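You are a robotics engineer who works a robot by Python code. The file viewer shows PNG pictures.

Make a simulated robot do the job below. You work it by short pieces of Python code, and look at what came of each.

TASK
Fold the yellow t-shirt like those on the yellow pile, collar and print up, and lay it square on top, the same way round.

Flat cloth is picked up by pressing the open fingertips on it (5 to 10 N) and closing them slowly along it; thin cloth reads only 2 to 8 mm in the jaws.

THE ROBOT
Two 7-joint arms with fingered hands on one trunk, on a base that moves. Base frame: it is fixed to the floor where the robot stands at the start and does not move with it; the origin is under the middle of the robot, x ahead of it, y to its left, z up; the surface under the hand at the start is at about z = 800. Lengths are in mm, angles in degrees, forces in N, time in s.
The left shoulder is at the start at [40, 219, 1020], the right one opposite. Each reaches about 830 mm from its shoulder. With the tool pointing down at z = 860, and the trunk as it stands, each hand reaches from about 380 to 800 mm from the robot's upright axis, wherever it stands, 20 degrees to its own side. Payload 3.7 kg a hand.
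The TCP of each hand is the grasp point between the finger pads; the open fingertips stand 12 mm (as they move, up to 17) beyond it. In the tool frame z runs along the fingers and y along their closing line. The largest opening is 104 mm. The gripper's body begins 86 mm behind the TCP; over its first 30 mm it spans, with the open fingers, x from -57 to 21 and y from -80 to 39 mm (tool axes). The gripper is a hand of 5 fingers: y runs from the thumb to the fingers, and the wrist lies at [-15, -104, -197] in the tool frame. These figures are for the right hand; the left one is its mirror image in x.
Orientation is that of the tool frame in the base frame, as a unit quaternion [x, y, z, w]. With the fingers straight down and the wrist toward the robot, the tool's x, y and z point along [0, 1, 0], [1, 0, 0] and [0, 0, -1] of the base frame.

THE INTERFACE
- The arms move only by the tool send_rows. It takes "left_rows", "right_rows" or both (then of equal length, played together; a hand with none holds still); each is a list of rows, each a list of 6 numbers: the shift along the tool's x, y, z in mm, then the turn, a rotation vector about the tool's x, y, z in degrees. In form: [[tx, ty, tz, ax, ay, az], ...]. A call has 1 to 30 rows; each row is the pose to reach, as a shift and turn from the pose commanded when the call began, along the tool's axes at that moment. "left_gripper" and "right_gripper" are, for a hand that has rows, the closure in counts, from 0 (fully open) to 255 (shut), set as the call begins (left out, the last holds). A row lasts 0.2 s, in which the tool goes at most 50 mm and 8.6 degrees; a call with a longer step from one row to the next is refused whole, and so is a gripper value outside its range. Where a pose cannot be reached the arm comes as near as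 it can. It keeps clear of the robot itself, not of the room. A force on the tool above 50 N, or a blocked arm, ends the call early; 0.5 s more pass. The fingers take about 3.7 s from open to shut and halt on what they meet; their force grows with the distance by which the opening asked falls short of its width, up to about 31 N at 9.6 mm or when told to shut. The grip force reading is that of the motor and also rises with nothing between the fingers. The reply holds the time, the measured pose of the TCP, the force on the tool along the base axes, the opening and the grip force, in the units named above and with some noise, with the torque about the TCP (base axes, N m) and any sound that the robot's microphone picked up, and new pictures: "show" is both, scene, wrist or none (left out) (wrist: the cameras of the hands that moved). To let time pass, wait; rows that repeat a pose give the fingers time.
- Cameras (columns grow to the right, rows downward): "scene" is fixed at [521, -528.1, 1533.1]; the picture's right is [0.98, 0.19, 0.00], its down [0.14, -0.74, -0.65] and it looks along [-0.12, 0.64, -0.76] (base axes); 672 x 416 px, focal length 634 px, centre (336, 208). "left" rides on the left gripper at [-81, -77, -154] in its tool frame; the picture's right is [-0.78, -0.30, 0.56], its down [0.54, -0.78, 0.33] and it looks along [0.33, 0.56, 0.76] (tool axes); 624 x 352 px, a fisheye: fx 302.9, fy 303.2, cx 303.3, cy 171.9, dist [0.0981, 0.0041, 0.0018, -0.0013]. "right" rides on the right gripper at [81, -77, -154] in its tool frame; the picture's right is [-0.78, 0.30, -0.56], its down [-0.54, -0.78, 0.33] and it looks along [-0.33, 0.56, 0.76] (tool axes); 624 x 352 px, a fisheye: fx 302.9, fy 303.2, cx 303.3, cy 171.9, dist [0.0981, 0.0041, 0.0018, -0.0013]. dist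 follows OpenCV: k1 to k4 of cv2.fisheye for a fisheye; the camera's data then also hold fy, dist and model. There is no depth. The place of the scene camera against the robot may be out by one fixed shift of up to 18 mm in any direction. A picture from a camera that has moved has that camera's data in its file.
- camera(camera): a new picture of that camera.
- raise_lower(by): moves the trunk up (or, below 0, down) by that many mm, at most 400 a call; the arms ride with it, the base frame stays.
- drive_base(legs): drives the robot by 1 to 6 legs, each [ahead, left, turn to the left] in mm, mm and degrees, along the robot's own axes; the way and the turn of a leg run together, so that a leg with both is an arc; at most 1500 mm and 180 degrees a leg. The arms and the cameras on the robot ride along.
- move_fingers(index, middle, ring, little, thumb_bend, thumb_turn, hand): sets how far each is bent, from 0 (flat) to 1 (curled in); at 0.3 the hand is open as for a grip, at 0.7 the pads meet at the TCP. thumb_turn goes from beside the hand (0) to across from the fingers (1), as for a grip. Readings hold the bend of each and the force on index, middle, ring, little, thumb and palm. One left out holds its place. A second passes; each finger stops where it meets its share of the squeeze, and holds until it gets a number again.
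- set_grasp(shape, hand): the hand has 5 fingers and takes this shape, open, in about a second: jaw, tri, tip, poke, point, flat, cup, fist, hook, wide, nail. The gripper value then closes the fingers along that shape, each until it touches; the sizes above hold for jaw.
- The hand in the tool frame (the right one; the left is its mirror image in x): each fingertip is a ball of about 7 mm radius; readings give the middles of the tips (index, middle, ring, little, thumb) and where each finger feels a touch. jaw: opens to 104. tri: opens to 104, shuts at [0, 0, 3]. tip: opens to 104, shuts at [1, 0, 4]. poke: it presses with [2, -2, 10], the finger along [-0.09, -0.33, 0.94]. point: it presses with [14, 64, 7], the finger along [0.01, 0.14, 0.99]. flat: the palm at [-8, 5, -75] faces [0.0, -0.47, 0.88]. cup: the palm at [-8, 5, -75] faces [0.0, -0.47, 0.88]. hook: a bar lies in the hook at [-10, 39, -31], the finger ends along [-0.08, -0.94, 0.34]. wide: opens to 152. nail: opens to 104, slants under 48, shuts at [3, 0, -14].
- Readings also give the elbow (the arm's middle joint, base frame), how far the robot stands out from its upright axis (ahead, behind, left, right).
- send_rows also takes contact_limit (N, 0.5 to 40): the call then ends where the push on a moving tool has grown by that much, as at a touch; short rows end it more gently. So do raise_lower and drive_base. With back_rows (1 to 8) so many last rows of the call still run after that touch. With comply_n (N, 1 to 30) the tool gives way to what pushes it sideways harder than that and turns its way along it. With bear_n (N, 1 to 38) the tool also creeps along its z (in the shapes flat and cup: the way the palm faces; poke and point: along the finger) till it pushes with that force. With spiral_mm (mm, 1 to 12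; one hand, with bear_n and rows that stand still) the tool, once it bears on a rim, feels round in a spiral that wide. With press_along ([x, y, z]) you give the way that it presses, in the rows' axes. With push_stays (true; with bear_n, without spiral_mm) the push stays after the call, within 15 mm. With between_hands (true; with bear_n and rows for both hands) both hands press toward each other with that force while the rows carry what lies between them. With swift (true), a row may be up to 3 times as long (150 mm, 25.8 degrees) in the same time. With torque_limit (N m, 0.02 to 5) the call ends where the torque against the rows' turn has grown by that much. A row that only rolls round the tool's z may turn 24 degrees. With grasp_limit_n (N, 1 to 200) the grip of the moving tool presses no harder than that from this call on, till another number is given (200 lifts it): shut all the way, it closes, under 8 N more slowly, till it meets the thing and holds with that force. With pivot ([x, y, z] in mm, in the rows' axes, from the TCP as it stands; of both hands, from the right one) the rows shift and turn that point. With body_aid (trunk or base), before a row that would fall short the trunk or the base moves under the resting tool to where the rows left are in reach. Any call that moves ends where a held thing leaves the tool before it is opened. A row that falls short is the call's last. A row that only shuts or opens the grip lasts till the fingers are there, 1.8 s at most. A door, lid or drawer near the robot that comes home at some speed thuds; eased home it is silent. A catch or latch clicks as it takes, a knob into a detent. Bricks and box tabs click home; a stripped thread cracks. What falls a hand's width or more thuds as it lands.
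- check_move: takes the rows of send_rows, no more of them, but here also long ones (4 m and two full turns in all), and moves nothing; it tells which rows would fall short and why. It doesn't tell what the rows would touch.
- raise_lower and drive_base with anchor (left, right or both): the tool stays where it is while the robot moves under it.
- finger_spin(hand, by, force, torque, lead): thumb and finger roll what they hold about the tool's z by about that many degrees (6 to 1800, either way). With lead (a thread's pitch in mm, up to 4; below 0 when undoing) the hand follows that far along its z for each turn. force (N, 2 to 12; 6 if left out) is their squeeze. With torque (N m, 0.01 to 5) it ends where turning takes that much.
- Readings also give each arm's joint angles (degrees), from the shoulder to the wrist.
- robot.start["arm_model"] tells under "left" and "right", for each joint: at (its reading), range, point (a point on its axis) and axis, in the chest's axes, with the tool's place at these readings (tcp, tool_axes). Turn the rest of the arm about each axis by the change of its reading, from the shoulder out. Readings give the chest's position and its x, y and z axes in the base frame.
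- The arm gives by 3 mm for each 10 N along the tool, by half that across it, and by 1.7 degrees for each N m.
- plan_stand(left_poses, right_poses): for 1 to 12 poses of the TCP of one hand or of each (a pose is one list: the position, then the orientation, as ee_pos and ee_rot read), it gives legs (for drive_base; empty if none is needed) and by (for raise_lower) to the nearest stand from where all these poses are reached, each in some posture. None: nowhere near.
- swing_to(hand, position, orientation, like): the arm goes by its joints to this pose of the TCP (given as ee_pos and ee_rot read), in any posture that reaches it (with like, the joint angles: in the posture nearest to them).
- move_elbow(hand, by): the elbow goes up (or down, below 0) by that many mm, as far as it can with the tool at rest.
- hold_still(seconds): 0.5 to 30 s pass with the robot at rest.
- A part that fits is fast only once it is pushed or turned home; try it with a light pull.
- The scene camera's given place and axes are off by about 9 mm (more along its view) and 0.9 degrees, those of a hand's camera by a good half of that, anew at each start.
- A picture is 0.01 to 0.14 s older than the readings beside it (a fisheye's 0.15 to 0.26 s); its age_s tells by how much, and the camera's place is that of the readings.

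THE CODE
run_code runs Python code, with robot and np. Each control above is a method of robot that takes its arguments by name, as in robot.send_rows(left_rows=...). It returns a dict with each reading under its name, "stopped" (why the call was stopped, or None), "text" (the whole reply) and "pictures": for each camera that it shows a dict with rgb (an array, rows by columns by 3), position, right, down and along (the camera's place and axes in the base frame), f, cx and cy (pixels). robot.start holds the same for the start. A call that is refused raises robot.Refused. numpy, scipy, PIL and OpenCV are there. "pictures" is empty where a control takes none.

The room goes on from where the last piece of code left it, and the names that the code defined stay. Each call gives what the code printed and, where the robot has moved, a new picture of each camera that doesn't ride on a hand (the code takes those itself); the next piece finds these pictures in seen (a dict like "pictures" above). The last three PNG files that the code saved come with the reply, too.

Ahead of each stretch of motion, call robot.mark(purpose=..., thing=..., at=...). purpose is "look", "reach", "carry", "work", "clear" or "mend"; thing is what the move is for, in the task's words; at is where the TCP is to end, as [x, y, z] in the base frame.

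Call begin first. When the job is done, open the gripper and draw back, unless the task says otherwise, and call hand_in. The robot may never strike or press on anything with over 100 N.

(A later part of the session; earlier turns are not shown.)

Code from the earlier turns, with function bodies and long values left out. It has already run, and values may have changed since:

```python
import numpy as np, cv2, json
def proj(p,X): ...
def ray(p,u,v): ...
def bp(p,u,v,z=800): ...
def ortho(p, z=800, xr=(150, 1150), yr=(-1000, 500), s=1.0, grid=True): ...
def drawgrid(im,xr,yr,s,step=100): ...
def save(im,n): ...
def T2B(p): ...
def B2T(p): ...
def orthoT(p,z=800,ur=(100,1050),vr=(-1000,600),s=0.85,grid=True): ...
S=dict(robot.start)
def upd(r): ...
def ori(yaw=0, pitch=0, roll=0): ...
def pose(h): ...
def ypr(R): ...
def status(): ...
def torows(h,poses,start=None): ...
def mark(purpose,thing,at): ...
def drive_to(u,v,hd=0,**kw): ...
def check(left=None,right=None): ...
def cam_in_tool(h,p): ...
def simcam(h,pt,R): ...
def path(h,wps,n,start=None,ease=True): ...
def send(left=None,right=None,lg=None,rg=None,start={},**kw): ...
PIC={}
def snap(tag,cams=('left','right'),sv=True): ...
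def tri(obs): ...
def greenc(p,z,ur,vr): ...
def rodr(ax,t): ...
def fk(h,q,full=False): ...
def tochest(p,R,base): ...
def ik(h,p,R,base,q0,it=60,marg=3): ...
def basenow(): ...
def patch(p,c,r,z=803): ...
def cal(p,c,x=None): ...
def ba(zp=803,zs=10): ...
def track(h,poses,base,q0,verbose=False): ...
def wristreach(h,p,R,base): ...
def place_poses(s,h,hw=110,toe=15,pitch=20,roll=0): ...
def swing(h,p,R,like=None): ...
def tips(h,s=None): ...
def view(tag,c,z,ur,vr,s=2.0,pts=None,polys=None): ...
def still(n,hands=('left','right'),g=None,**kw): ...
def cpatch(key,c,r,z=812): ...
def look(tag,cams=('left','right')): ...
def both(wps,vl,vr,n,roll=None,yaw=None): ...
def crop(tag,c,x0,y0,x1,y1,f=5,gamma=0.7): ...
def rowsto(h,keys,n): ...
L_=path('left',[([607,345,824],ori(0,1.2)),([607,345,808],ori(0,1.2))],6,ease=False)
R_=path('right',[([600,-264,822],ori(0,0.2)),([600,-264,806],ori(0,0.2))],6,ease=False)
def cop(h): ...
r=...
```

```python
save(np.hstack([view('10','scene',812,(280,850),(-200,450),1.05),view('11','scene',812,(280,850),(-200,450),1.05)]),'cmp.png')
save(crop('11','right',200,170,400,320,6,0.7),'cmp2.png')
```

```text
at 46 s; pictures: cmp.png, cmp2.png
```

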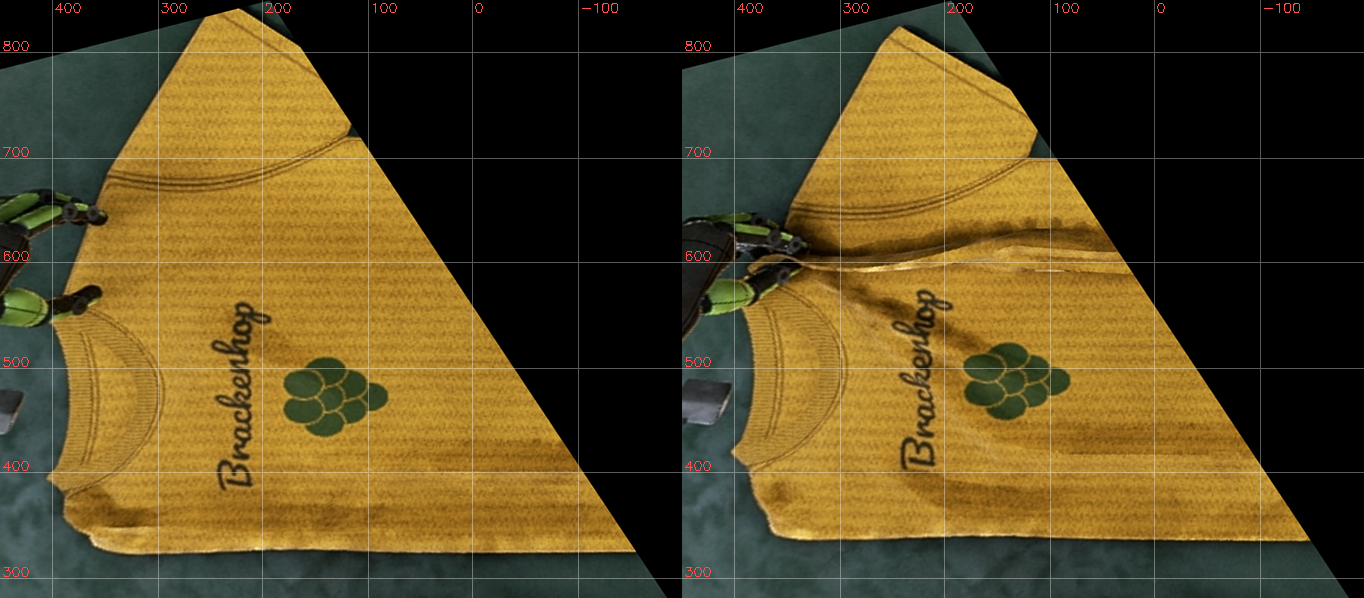

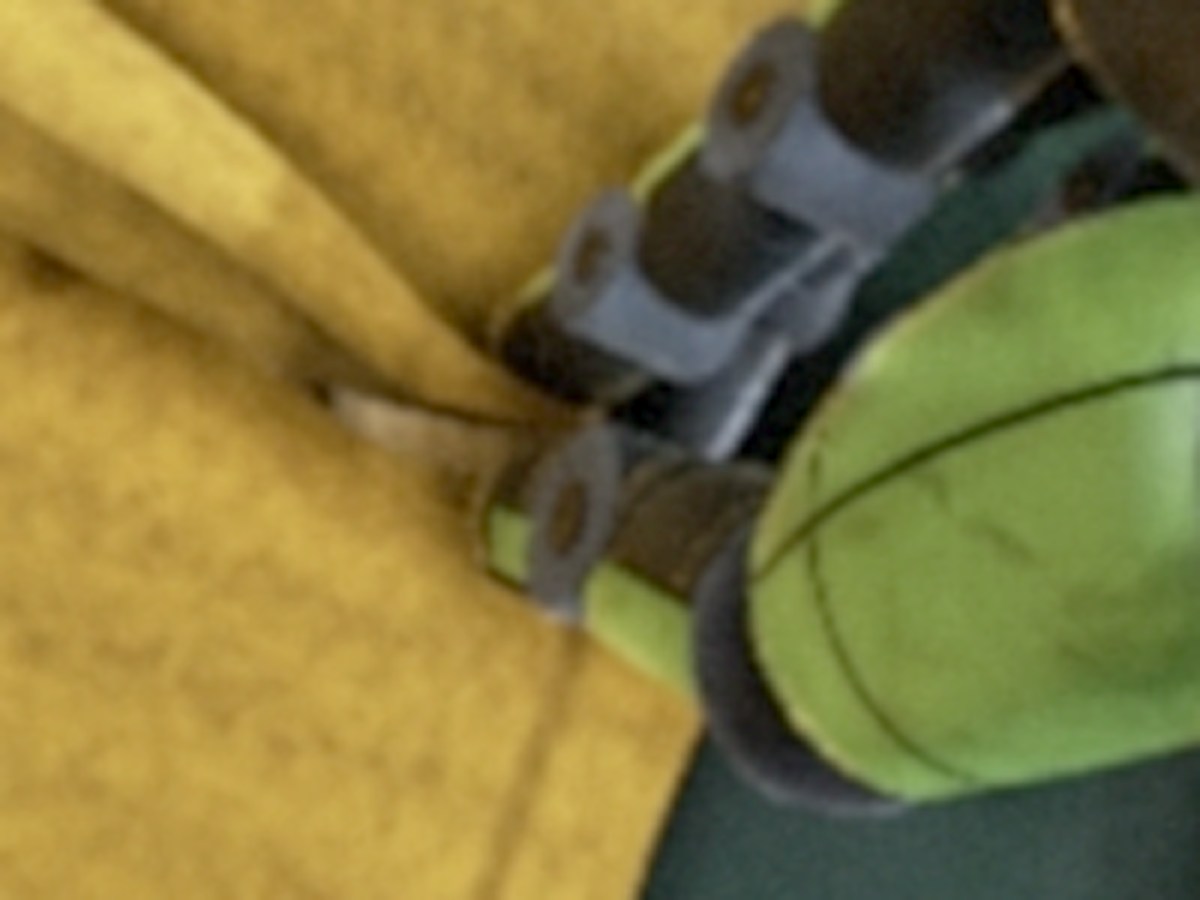

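```python
mark('work','yellow t-shirt',[385,345,1055])
def cmdstart(h,dz=-4.0):
    p,R=pose(h); return (p+np.array([0,0,dz]),R)
st={h:cmdstart(h,-2.5) for h in('left','right')}
L_=path('left',[([590,345,842],ori(0,0)),([540,346,900],ori(0,0))],6); R_=path('right',[([583,-263,841],ori(0,0)),([533,-264,899],ori(0,0))],6)
r=send(L_,R_,start=st); status(); look('12')
```

```text
["left joints allow a turn about the tool's z of: [140.0, -160.0]", "right joints allow a turn about the tool's z of: [150.0, -180.0]"]
left [539.1 346.4 898.2] [ 0.2 -0.3  0.3] F [ 0.  -0.5 -0.2] w 0.0 gf 31.1 ff [0.1, 0.0, 0.1, 0.1, 0.0, 0.0] q [ 61.  60. -62. 104.  52. -68.  44.] elb [ 198.  533. 1074.]
right [ 532.9 -263.9  898.3] [ 0.   0.  -0.2] F [-0.   0.5  0. ] w 0.0 gf 31.1 ff [0.0, 0.0, 0.0, 0.0, 0.0, 0.0] q [ 62.  64. -65. 106.  54. -65.  44.] elb [ 187. -447. 1085.]
base [ 3.  46.2] 0.2 chest z 1149.7 t 47.7 stopped None
at 49 s; pictures: scene, left_12.png, right_12.png, scene_12.png
```

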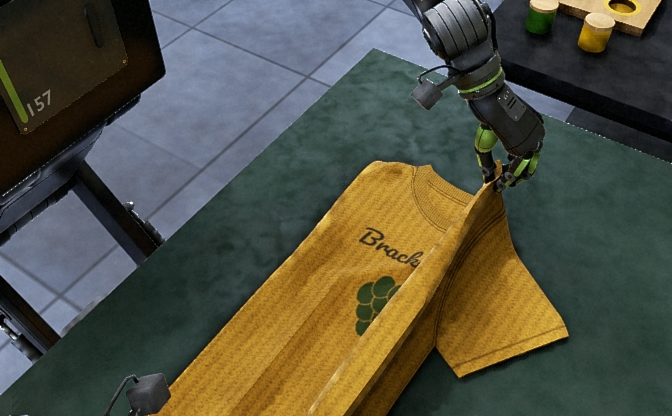

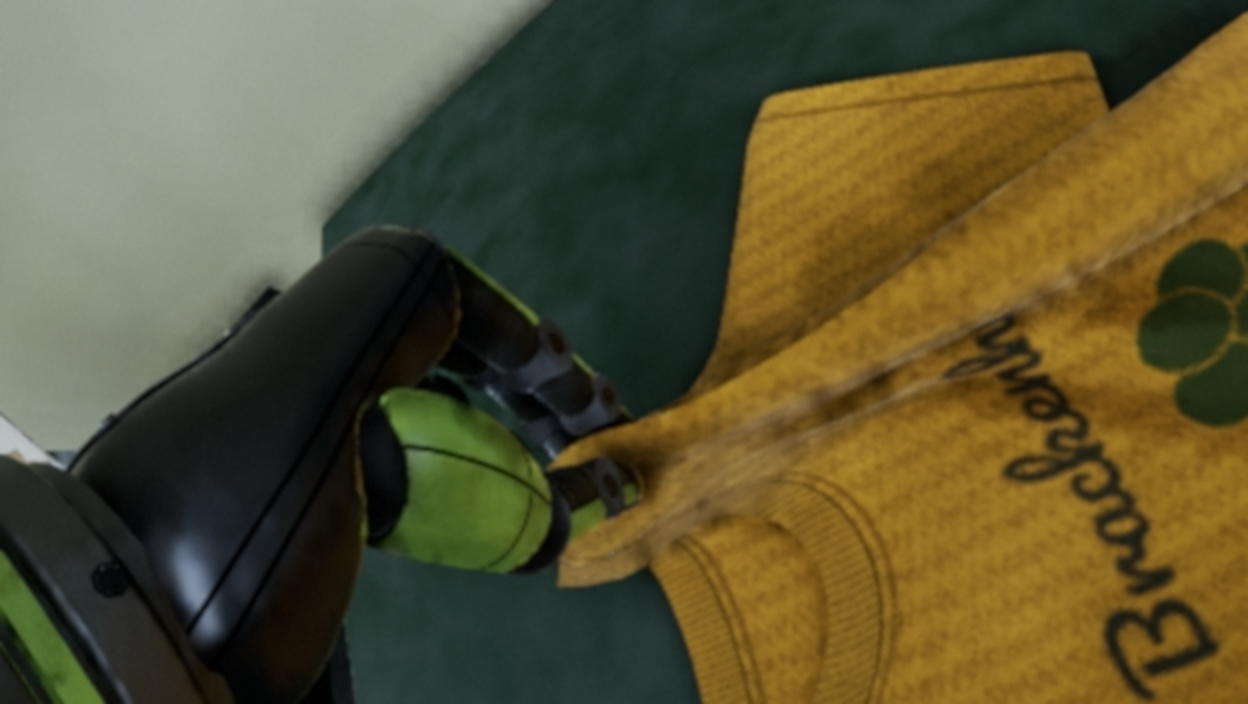

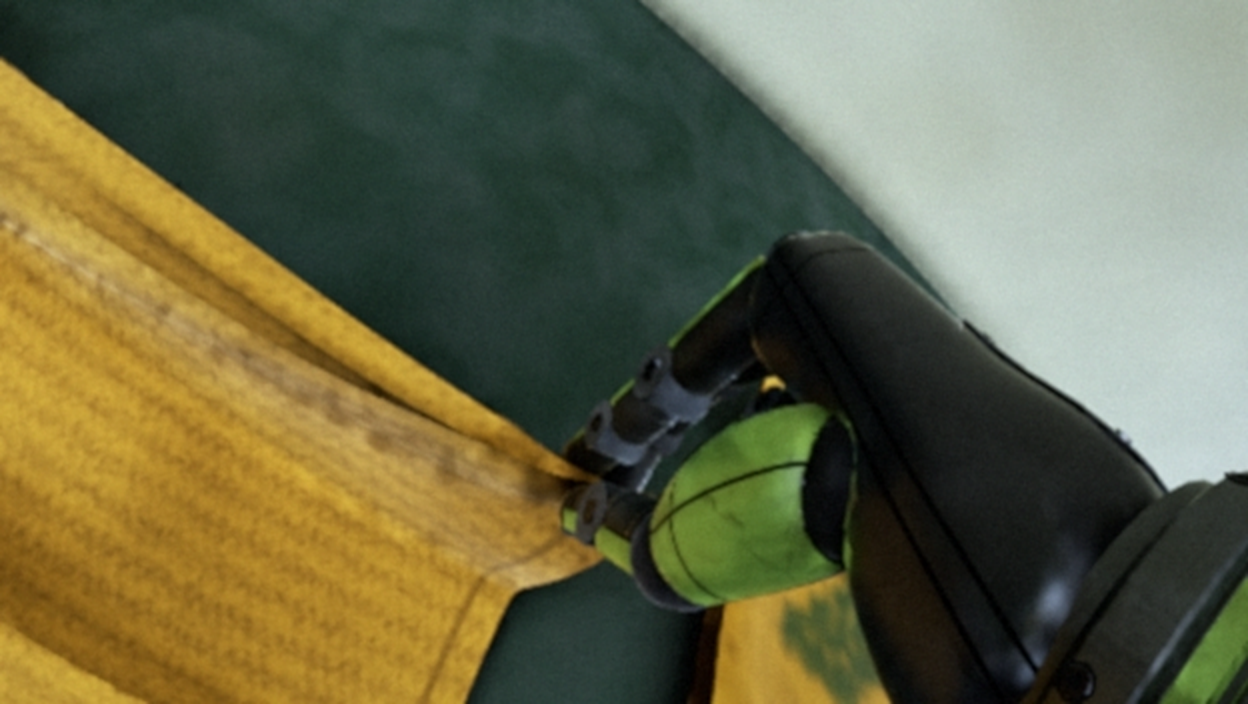

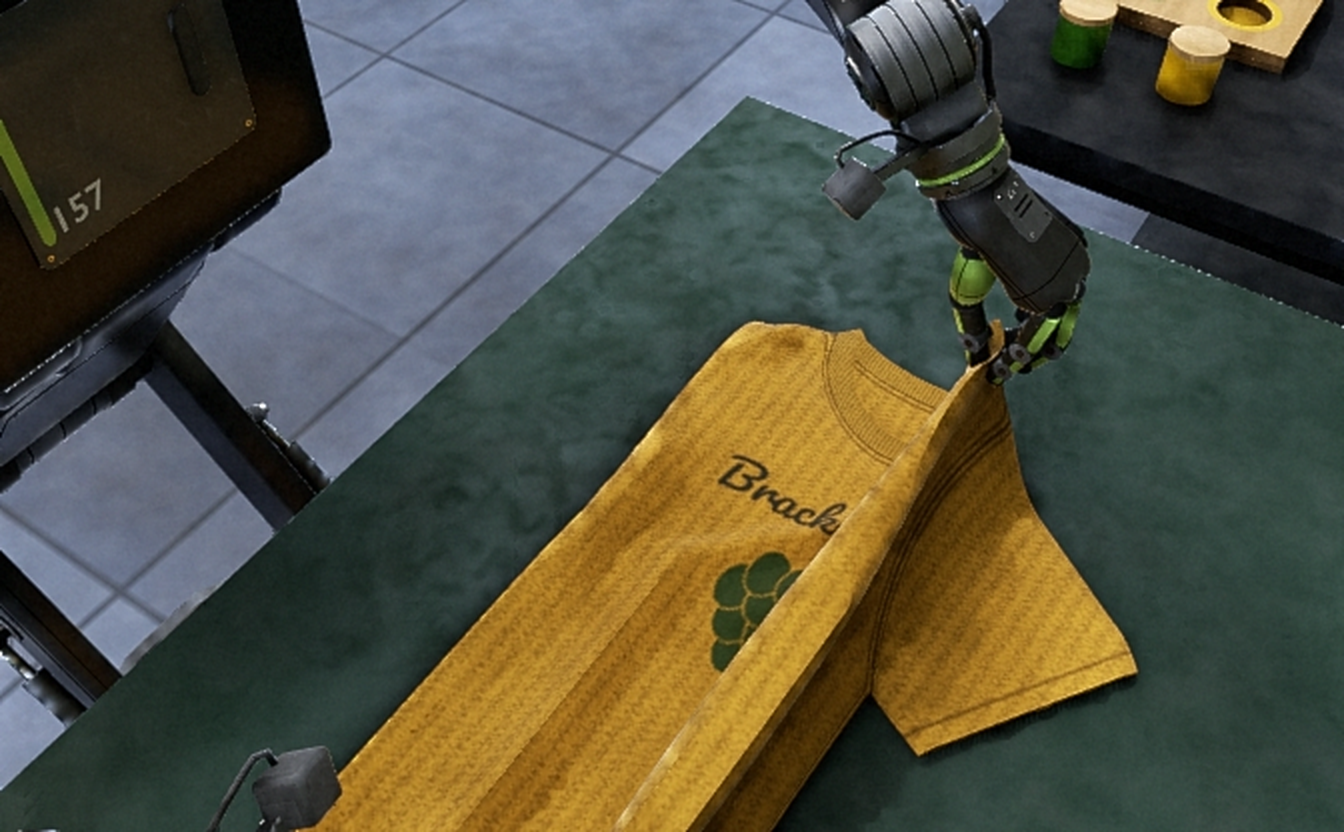

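```python
L_=path('left',[([388,346,1050],ori(0,0))],10); R_=path('right',[([382,-265,1050],ori(0,0))],10)
r=check(L_,R_)
if r['text'].startswith('every'):
    r=send(L_,R_); status(); look('13')
```

```text
every row is in reach
left fingertips at the last pose, as now bent (base frame): [[496.0, 158.0, 1046.0], [501.0, 173.0, 1045.0], [504.0, 190.0, 1049.0], [512.0, 204.0, 1062.0], [485.0, 169.0, 1047.0]]
right fingertips at the last pose, as now bent (base frame): [[251.0, -390.0, 1047.0], [246.0, -403.0, 1046.0], [236.0, -420.0, 1050.0], [232.0, -434.0, 1062.0], [235.0, -390.0, 1048.0]]
["left joints allow a turn about the tool's z of: [210.0, -130.0]", "right joints allow a turn about the tool's z of: [130.0, -210.0]"]
left [ 388.6  346.7 1050.7] [ 0.1 -0.3 -0.4] F [-0.1 -0.6 -0.6] w 0.0 gf 31.4 ff [0.0, 0.0, 0.0, 0.0, 0.1, 0.0] q [ 72.  80. -47. 134.  76. -88.  51.] elb [ 114.  577. 1142.]
right [ 382.4 -266.2 1051. ] [ 0.1 -0.3  0. ] F [ 0.1  1.  -0.3] w 0.0 gf 31.5 ff [0.1, 0.1, 0.1, 0.0, 0.1, 0.0] q [ 75.  84. -50. 134.  78. -85.  48.] elb [  93. -486. 1150.]
base [ 3.  46.2] 0.2 chest z 1149.5 t 51.2 stopped None
at 52 s; pictures: scene, left_13.png, right_13.png, scene_13.png
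```

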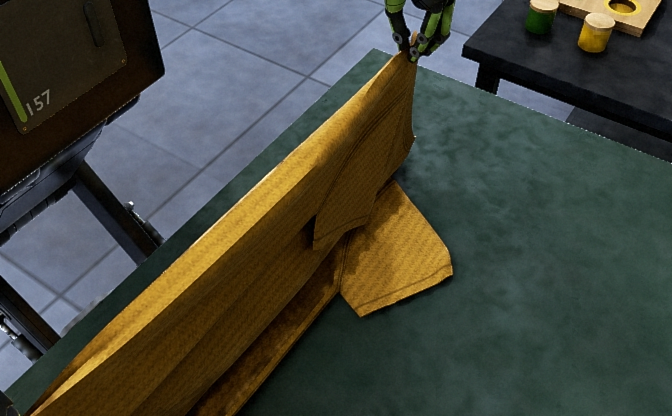

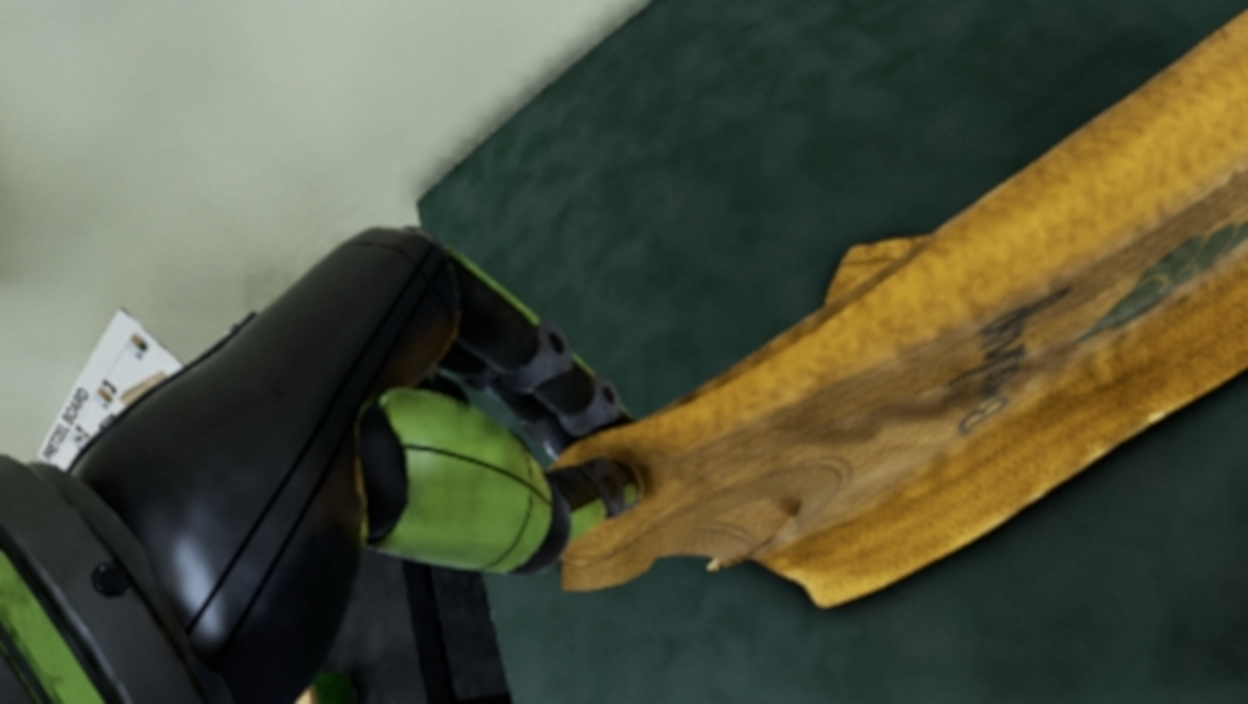

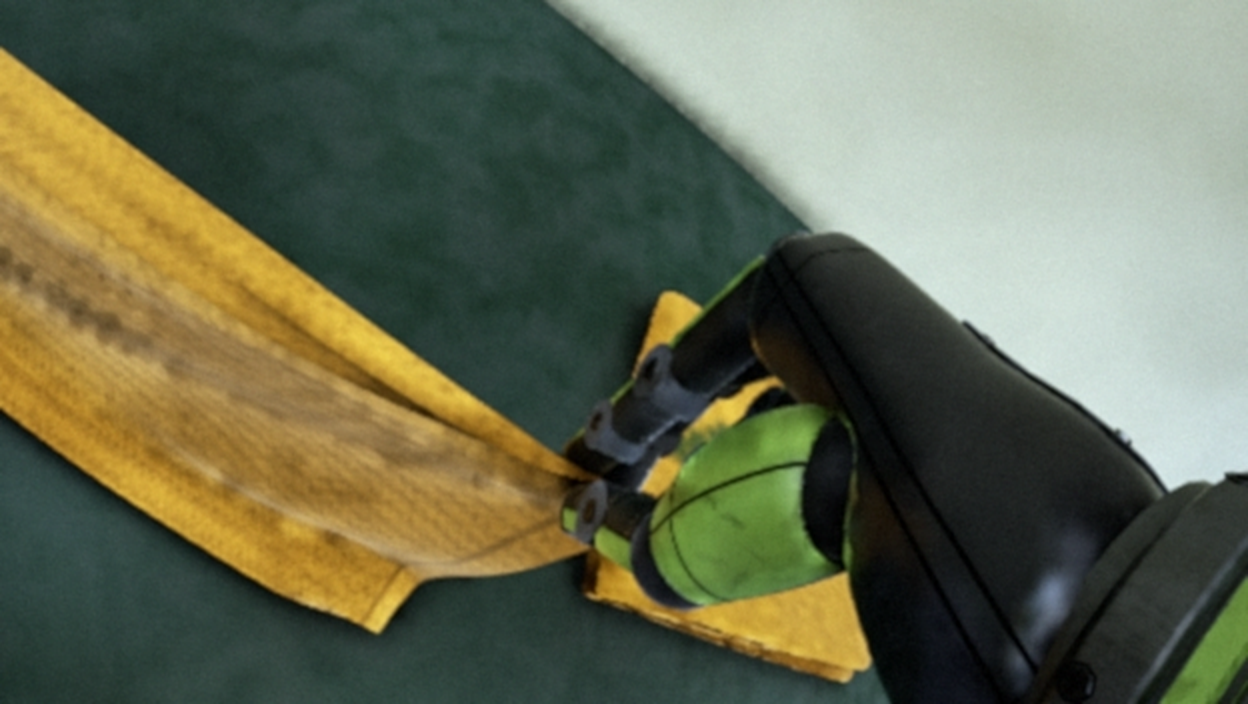

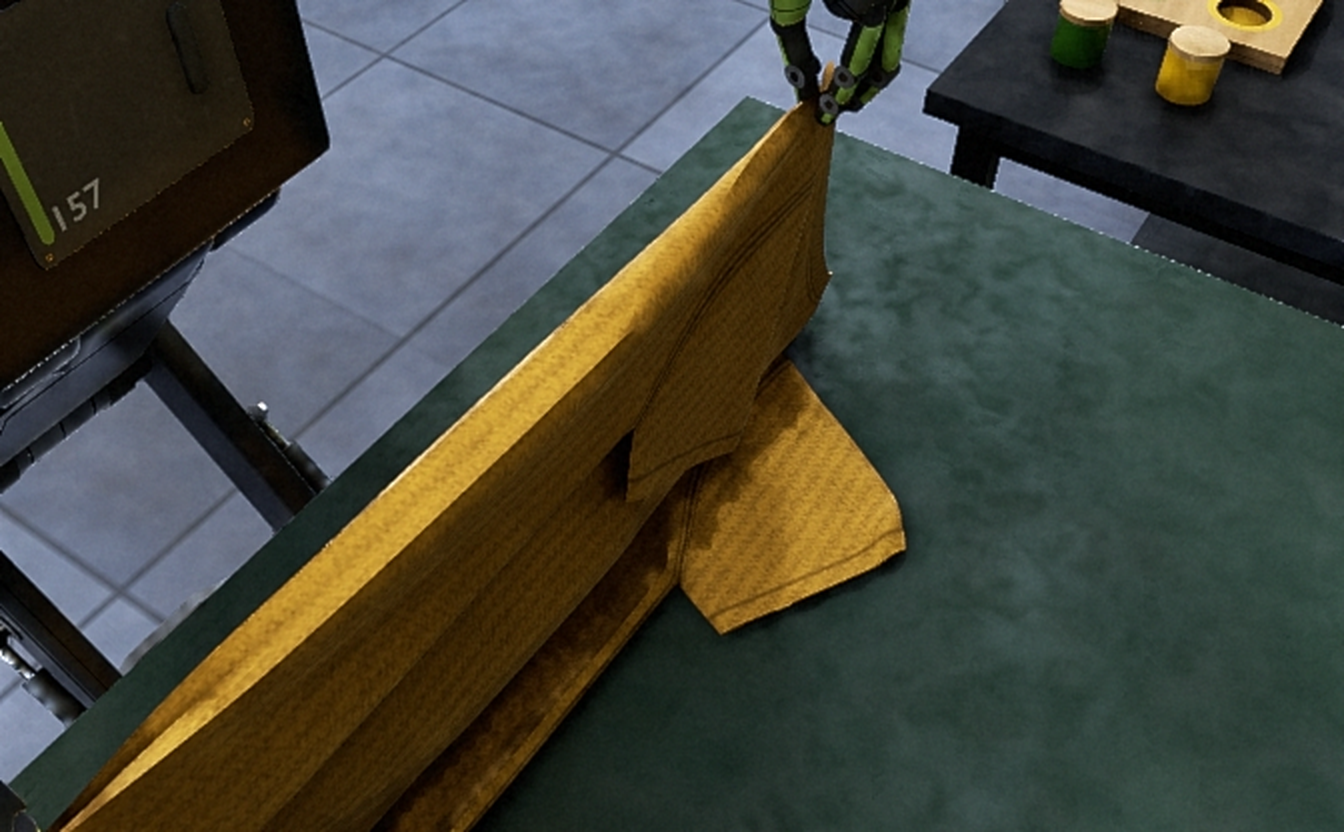

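```python
def bpv(p,u,v,vv):
    c0=B2T(p['position']); d=B2T(ray(p,u,v)); return c0+d*(vv-c0[1])/d[1]
p=cal(PIC['13']['scene'],'scene')
for vv in(225,243,260): print('tip',np.round(bpv(p,369,224,vv)))
print('corner2',np.round(bpv(p,313.5,250,108)),'armpit',np.round(bpv(p,316,215,124)))
print('flap',[np.round(B2T(bp(p,*q,807))) for q in[(452,274),(360,316),(340,292),(236,414)]])
save(crop('13','scene',270,100,480,330,5,0.6),'cmp.png')
save(np.hstack([view('13','left',812,(280,600),(0,450),1.6),view('13','right',812,(280,600),(-350,50),1.6)]),'cmp2.png')
```

```text
tip [413. 225. 839.]
tip [403. 243. 814.]
tip [394. 260. 790.]
corner2 [400. 108. 897.] armpit [394. 124. 945.]
flap [array([543., 235., 807.]), array([473., 108., 807.]), array([430., 124., 807.]), array([422., -86., 807.])]
at 52 s; pictures: cmp.png, cmp2.png
```

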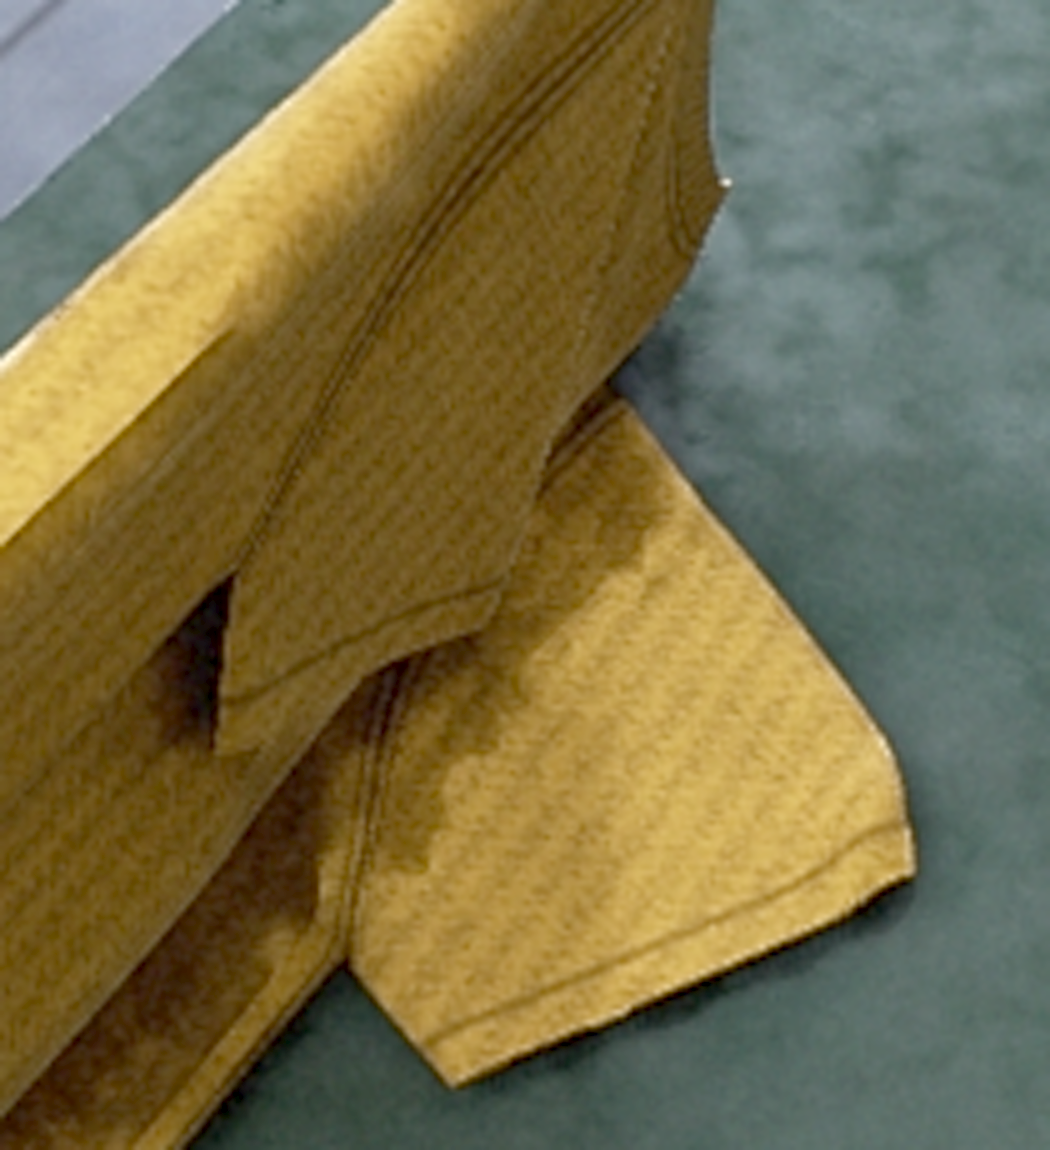

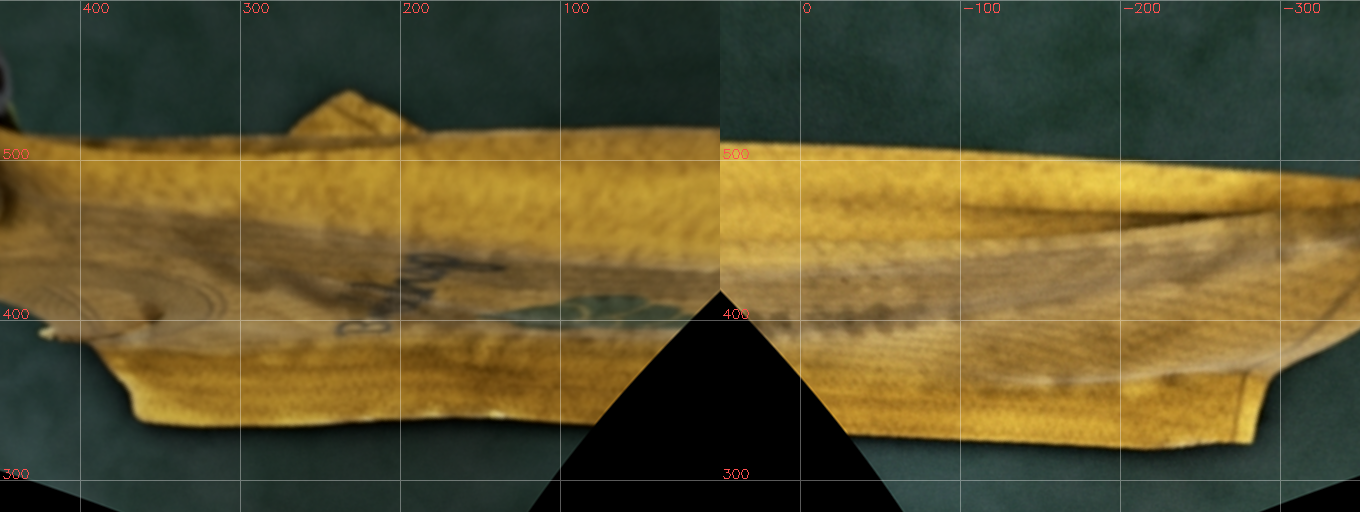

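```python
mark('work','yellow t-shirt',[603,346,833])
wps=[(400,1040,-4),(430,1005,-12),(470,955,-20),(503,908,-25)]
L_=path('left',[([u,346,z],ori(0,pi)) for u,z,pi in wps],11); R_=path('right',[([u-7,-266,z],ori(0,pi)) for u,z,pi in wps],11)
r=check(L_+[([603,346,833],ori(0,-25))],R_+[([596,-266,833],ori(0,-25))])
if r['text'].startswith('every'):
    r=send(L_,R_); status(); look('14')
```

```text
every row is in reach
left fingertips at the last pose, as now bent (base frame): [[691.0, 73.0, 828.0], [696.0, 88.0, 827.0], [701.0, 105.0, 833.0], [714.0, 117.0, 844.0], [682.0, 84.0, 835.0]]
right fingertips at the last pose, as now bent (base frame): [[446.0, -473.0, 828.0], [441.0, -486.0, 828.0], [433.0, -503.0, 833.0], [433.0, -520.0, 843.0], [431.0, -473.0, 835.0]]
["left joints allow a turn about the tool's z of: [100.0, -120.0]", "right joints allow a turn about the tool's z of: [120.0, -100.0]"]
left [503.3 345.5 908.4] [ -0.1 -24.5   0.2] F [-0.4 -0.4  0. ] w 0.0 gf 30.9 ff [0.0, 0.1, 0.0, 0.1, 0.0, 0.0] q [ 68.  52. -62.  91.  70. -90.  34.] elb [ 239.  507. 1084.]
right [ 495.7 -265.5  907.6] [ -0.1 -25.1  -0.1] F [-0.2  0.7  0.2] w 0.0 gf 30.7 ff [0.0, 0.1, 0.0, 0.1, 0.0, 0.0] q [ 69.  55. -64.  92.  72. -89.  32.] elb [ 229. -422. 1091.]
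base [ 3.  46.2] 0.2 chest z 1151.6 t 55.4 stopped None
at 57 s; pictures: scene, left_14.png, right_14.png, scene_14.png
```

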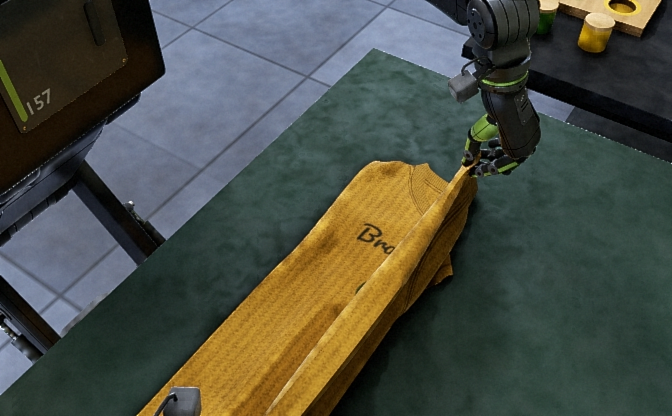

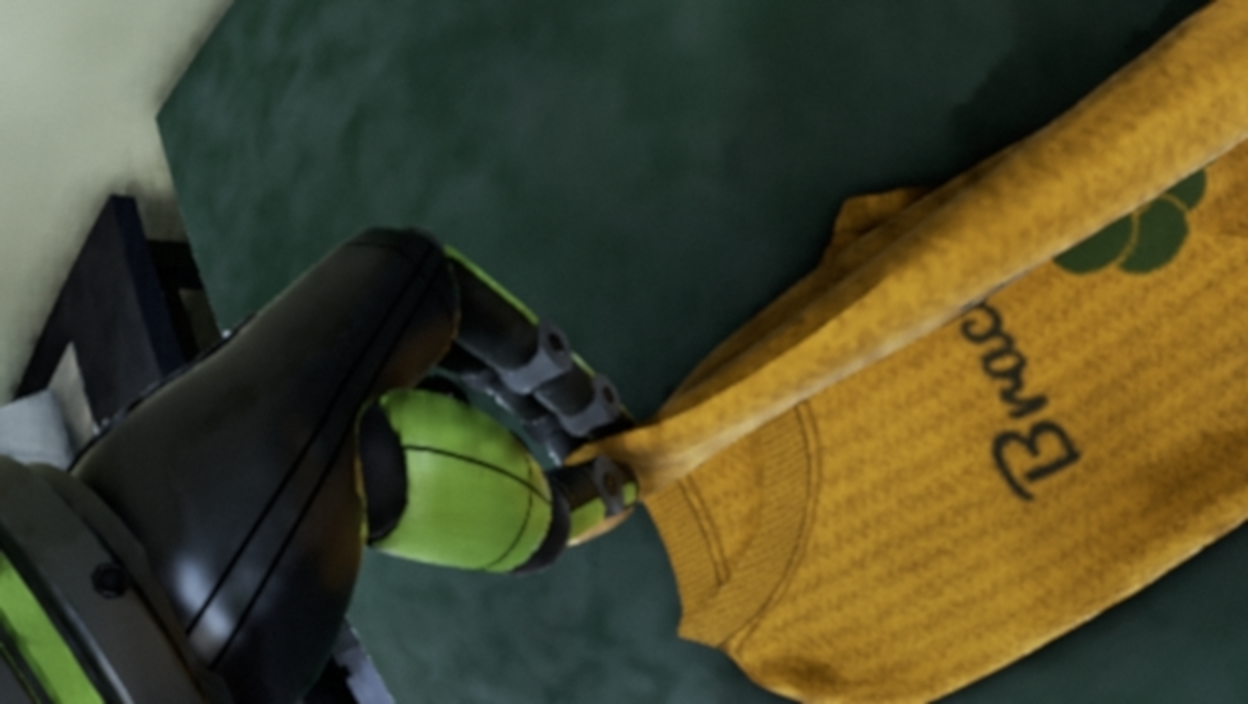

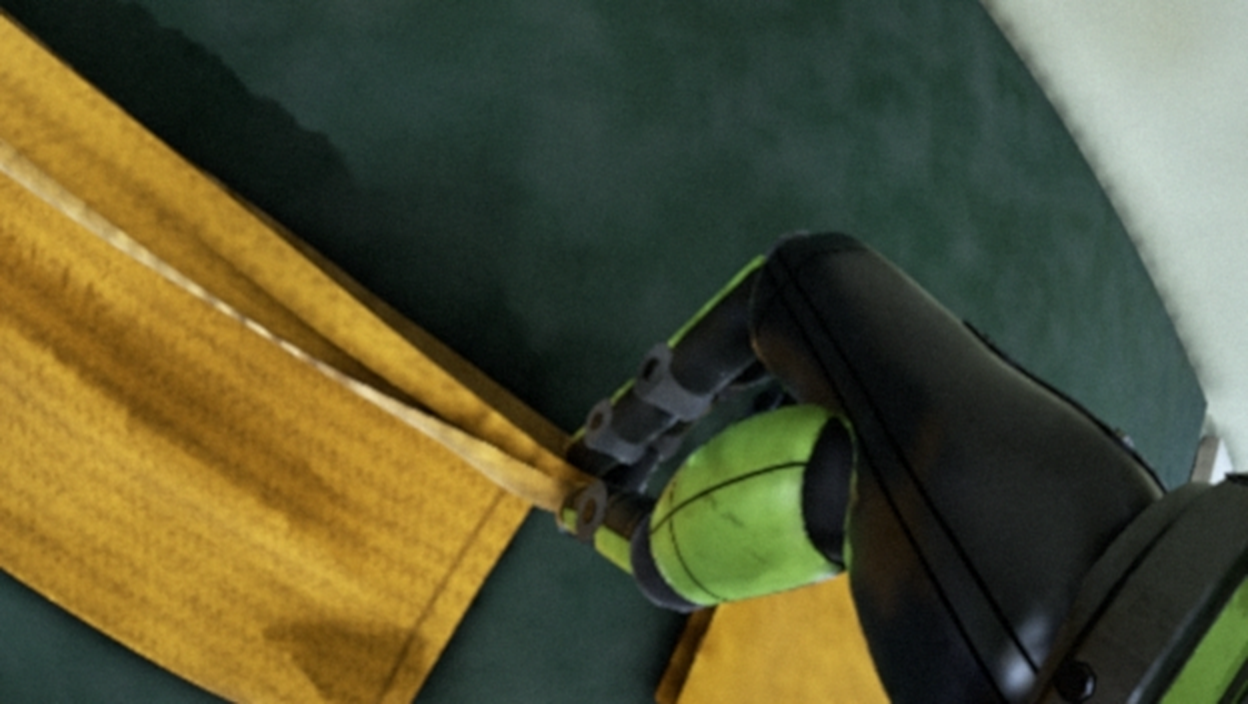

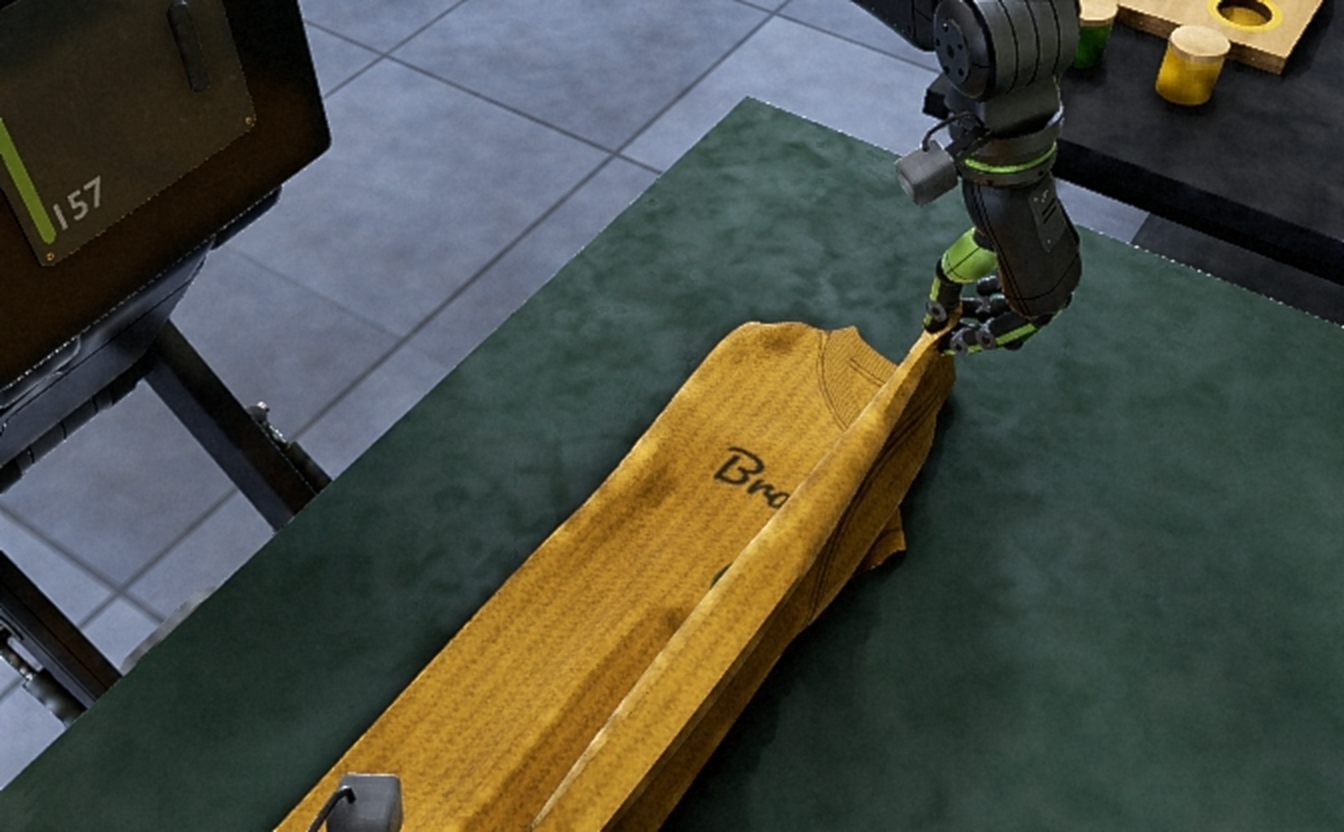

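```python
p=cal(PIC['14']['scene'],'scene')
for z in(806,815,830): print(z,[np.round(B2T(bp(p,*q,z))) for q in[(404,314),(365,365),(331,414)]])
print('armpit by v',np.round(bpv(p,404,314,124)))
save(crop('14','scene',250,180,500,416,4,0.6),'cmp.png')
save(np.hstack([view('14','left',812,(280,650),(0,450),1.6),view('14','right',812,(280,650),(-350,50),1.6)]),'cmp2.png')
```

```text
806 [array([519., 143., 806.]), array([515.,  52., 806.]), array([515., -24., 806.])]
815 [array([521., 138., 815.]), array([517.,  48., 815.]), array([517., -27., 815.])]
830 [array([525., 129., 830.]), array([521.,  41., 830.]), array([520., -32., 830.])]
armpit by v [527. 124. 839.]
at 57 s; pictures: cmp.png, cmp2.png
```

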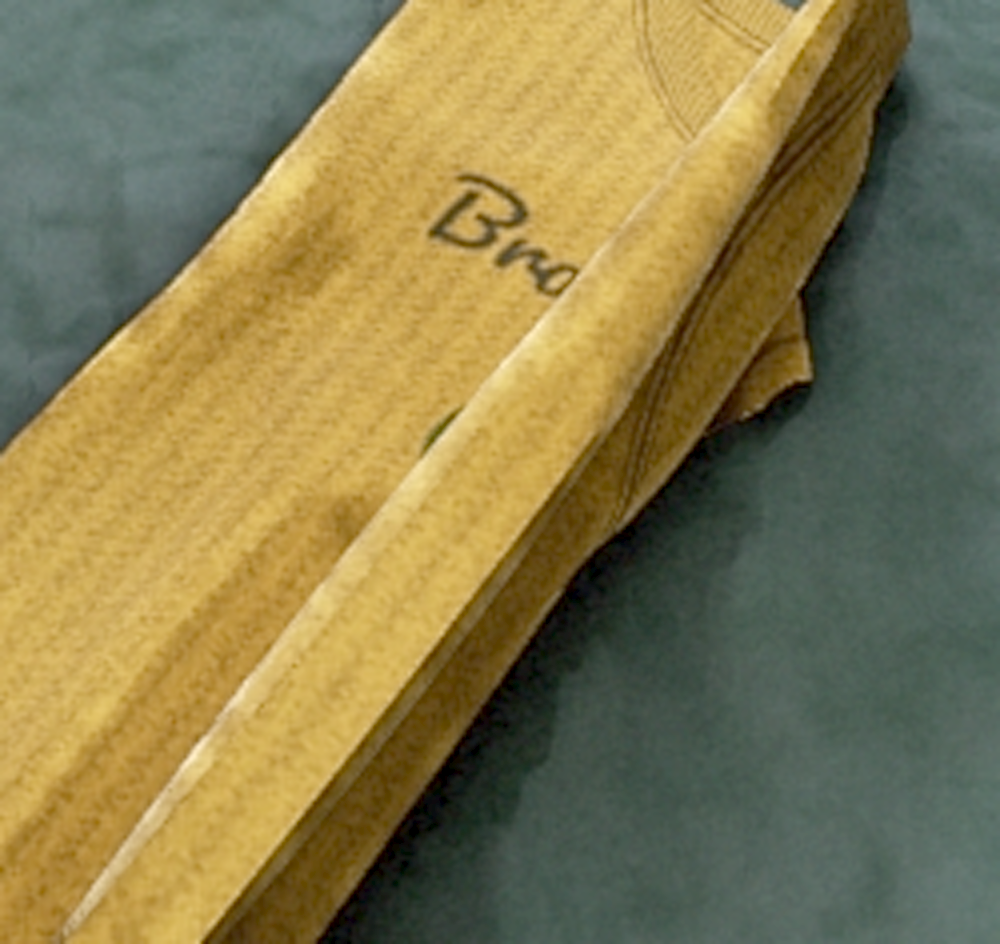

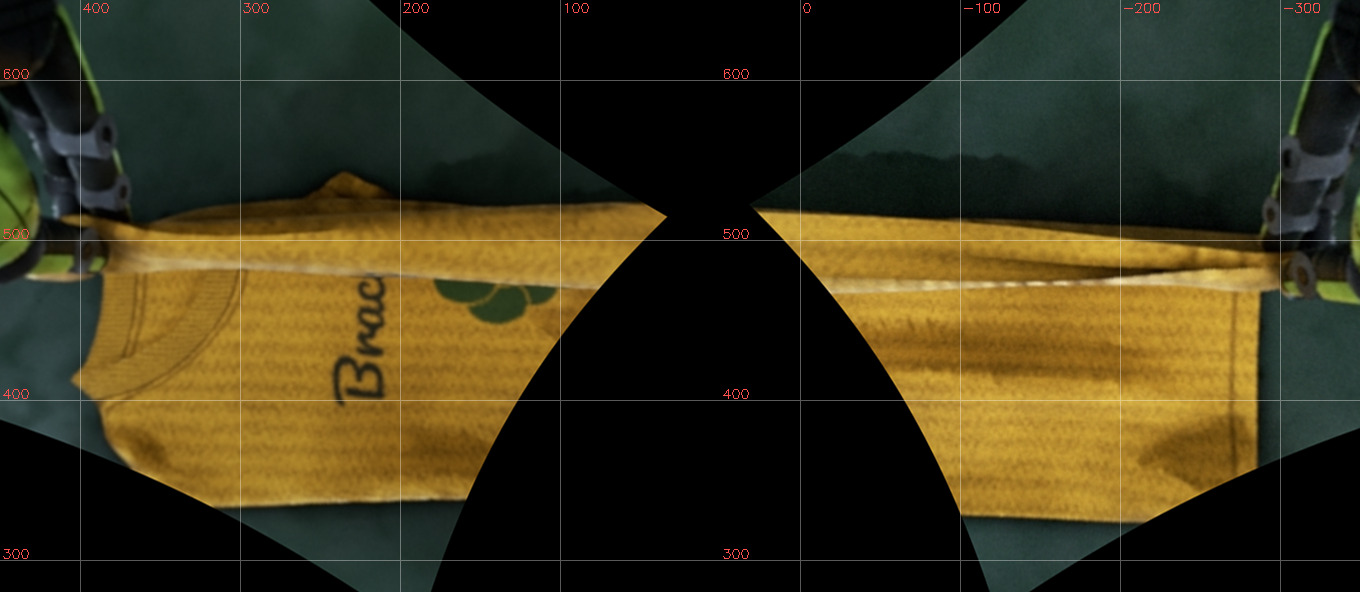

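```python
wps=[(532,882,-25),(570,853,-25),(605,833,-25)]
L_=path('left',[([u,346,z],ori(0,pi)) for u,z,pi in wps],8); R_=path('right',[([u-8,-266,z],ori(0,pi)) for u,z,pi in wps],8)
r=send(L_,R_); status(); look('15')
```

```text
["left joints allow a turn about the tool's z of: [40.0, -60.0]", "right joints allow a turn about the tool's z of: [70.0, -40.0]"]
left [605.2 346.3 832.9] [ -0.2 -25.2  -0. ] F [-0.5 -0.3  0.2] w 0.0 gf 30.9 ff [0.0, 0.0, 0.0, 0.0, 0.0, 0.1] q [ 70.  33. -65.  53.  65. -79.  16.] elb [ 304.  424. 1062.]
right [ 597.6 -265.3  833.3] [  0.1 -24.9   0.1] F [-0.5  0.6  0.2] w 0.0 gf 31.6 ff [0.0, 0.0, 0.0, 0.1, 0.0, 0.0] q [ 70.  37. -68.  56.  68. -78.  17.] elb [ 296. -345. 1068.]
base [ 3.  46.2] 0.2 chest z 1149.0 t 61.3 stopped None
at 63 s; pictures: scene, left_15.png, right_15.png, scene_15.png
```

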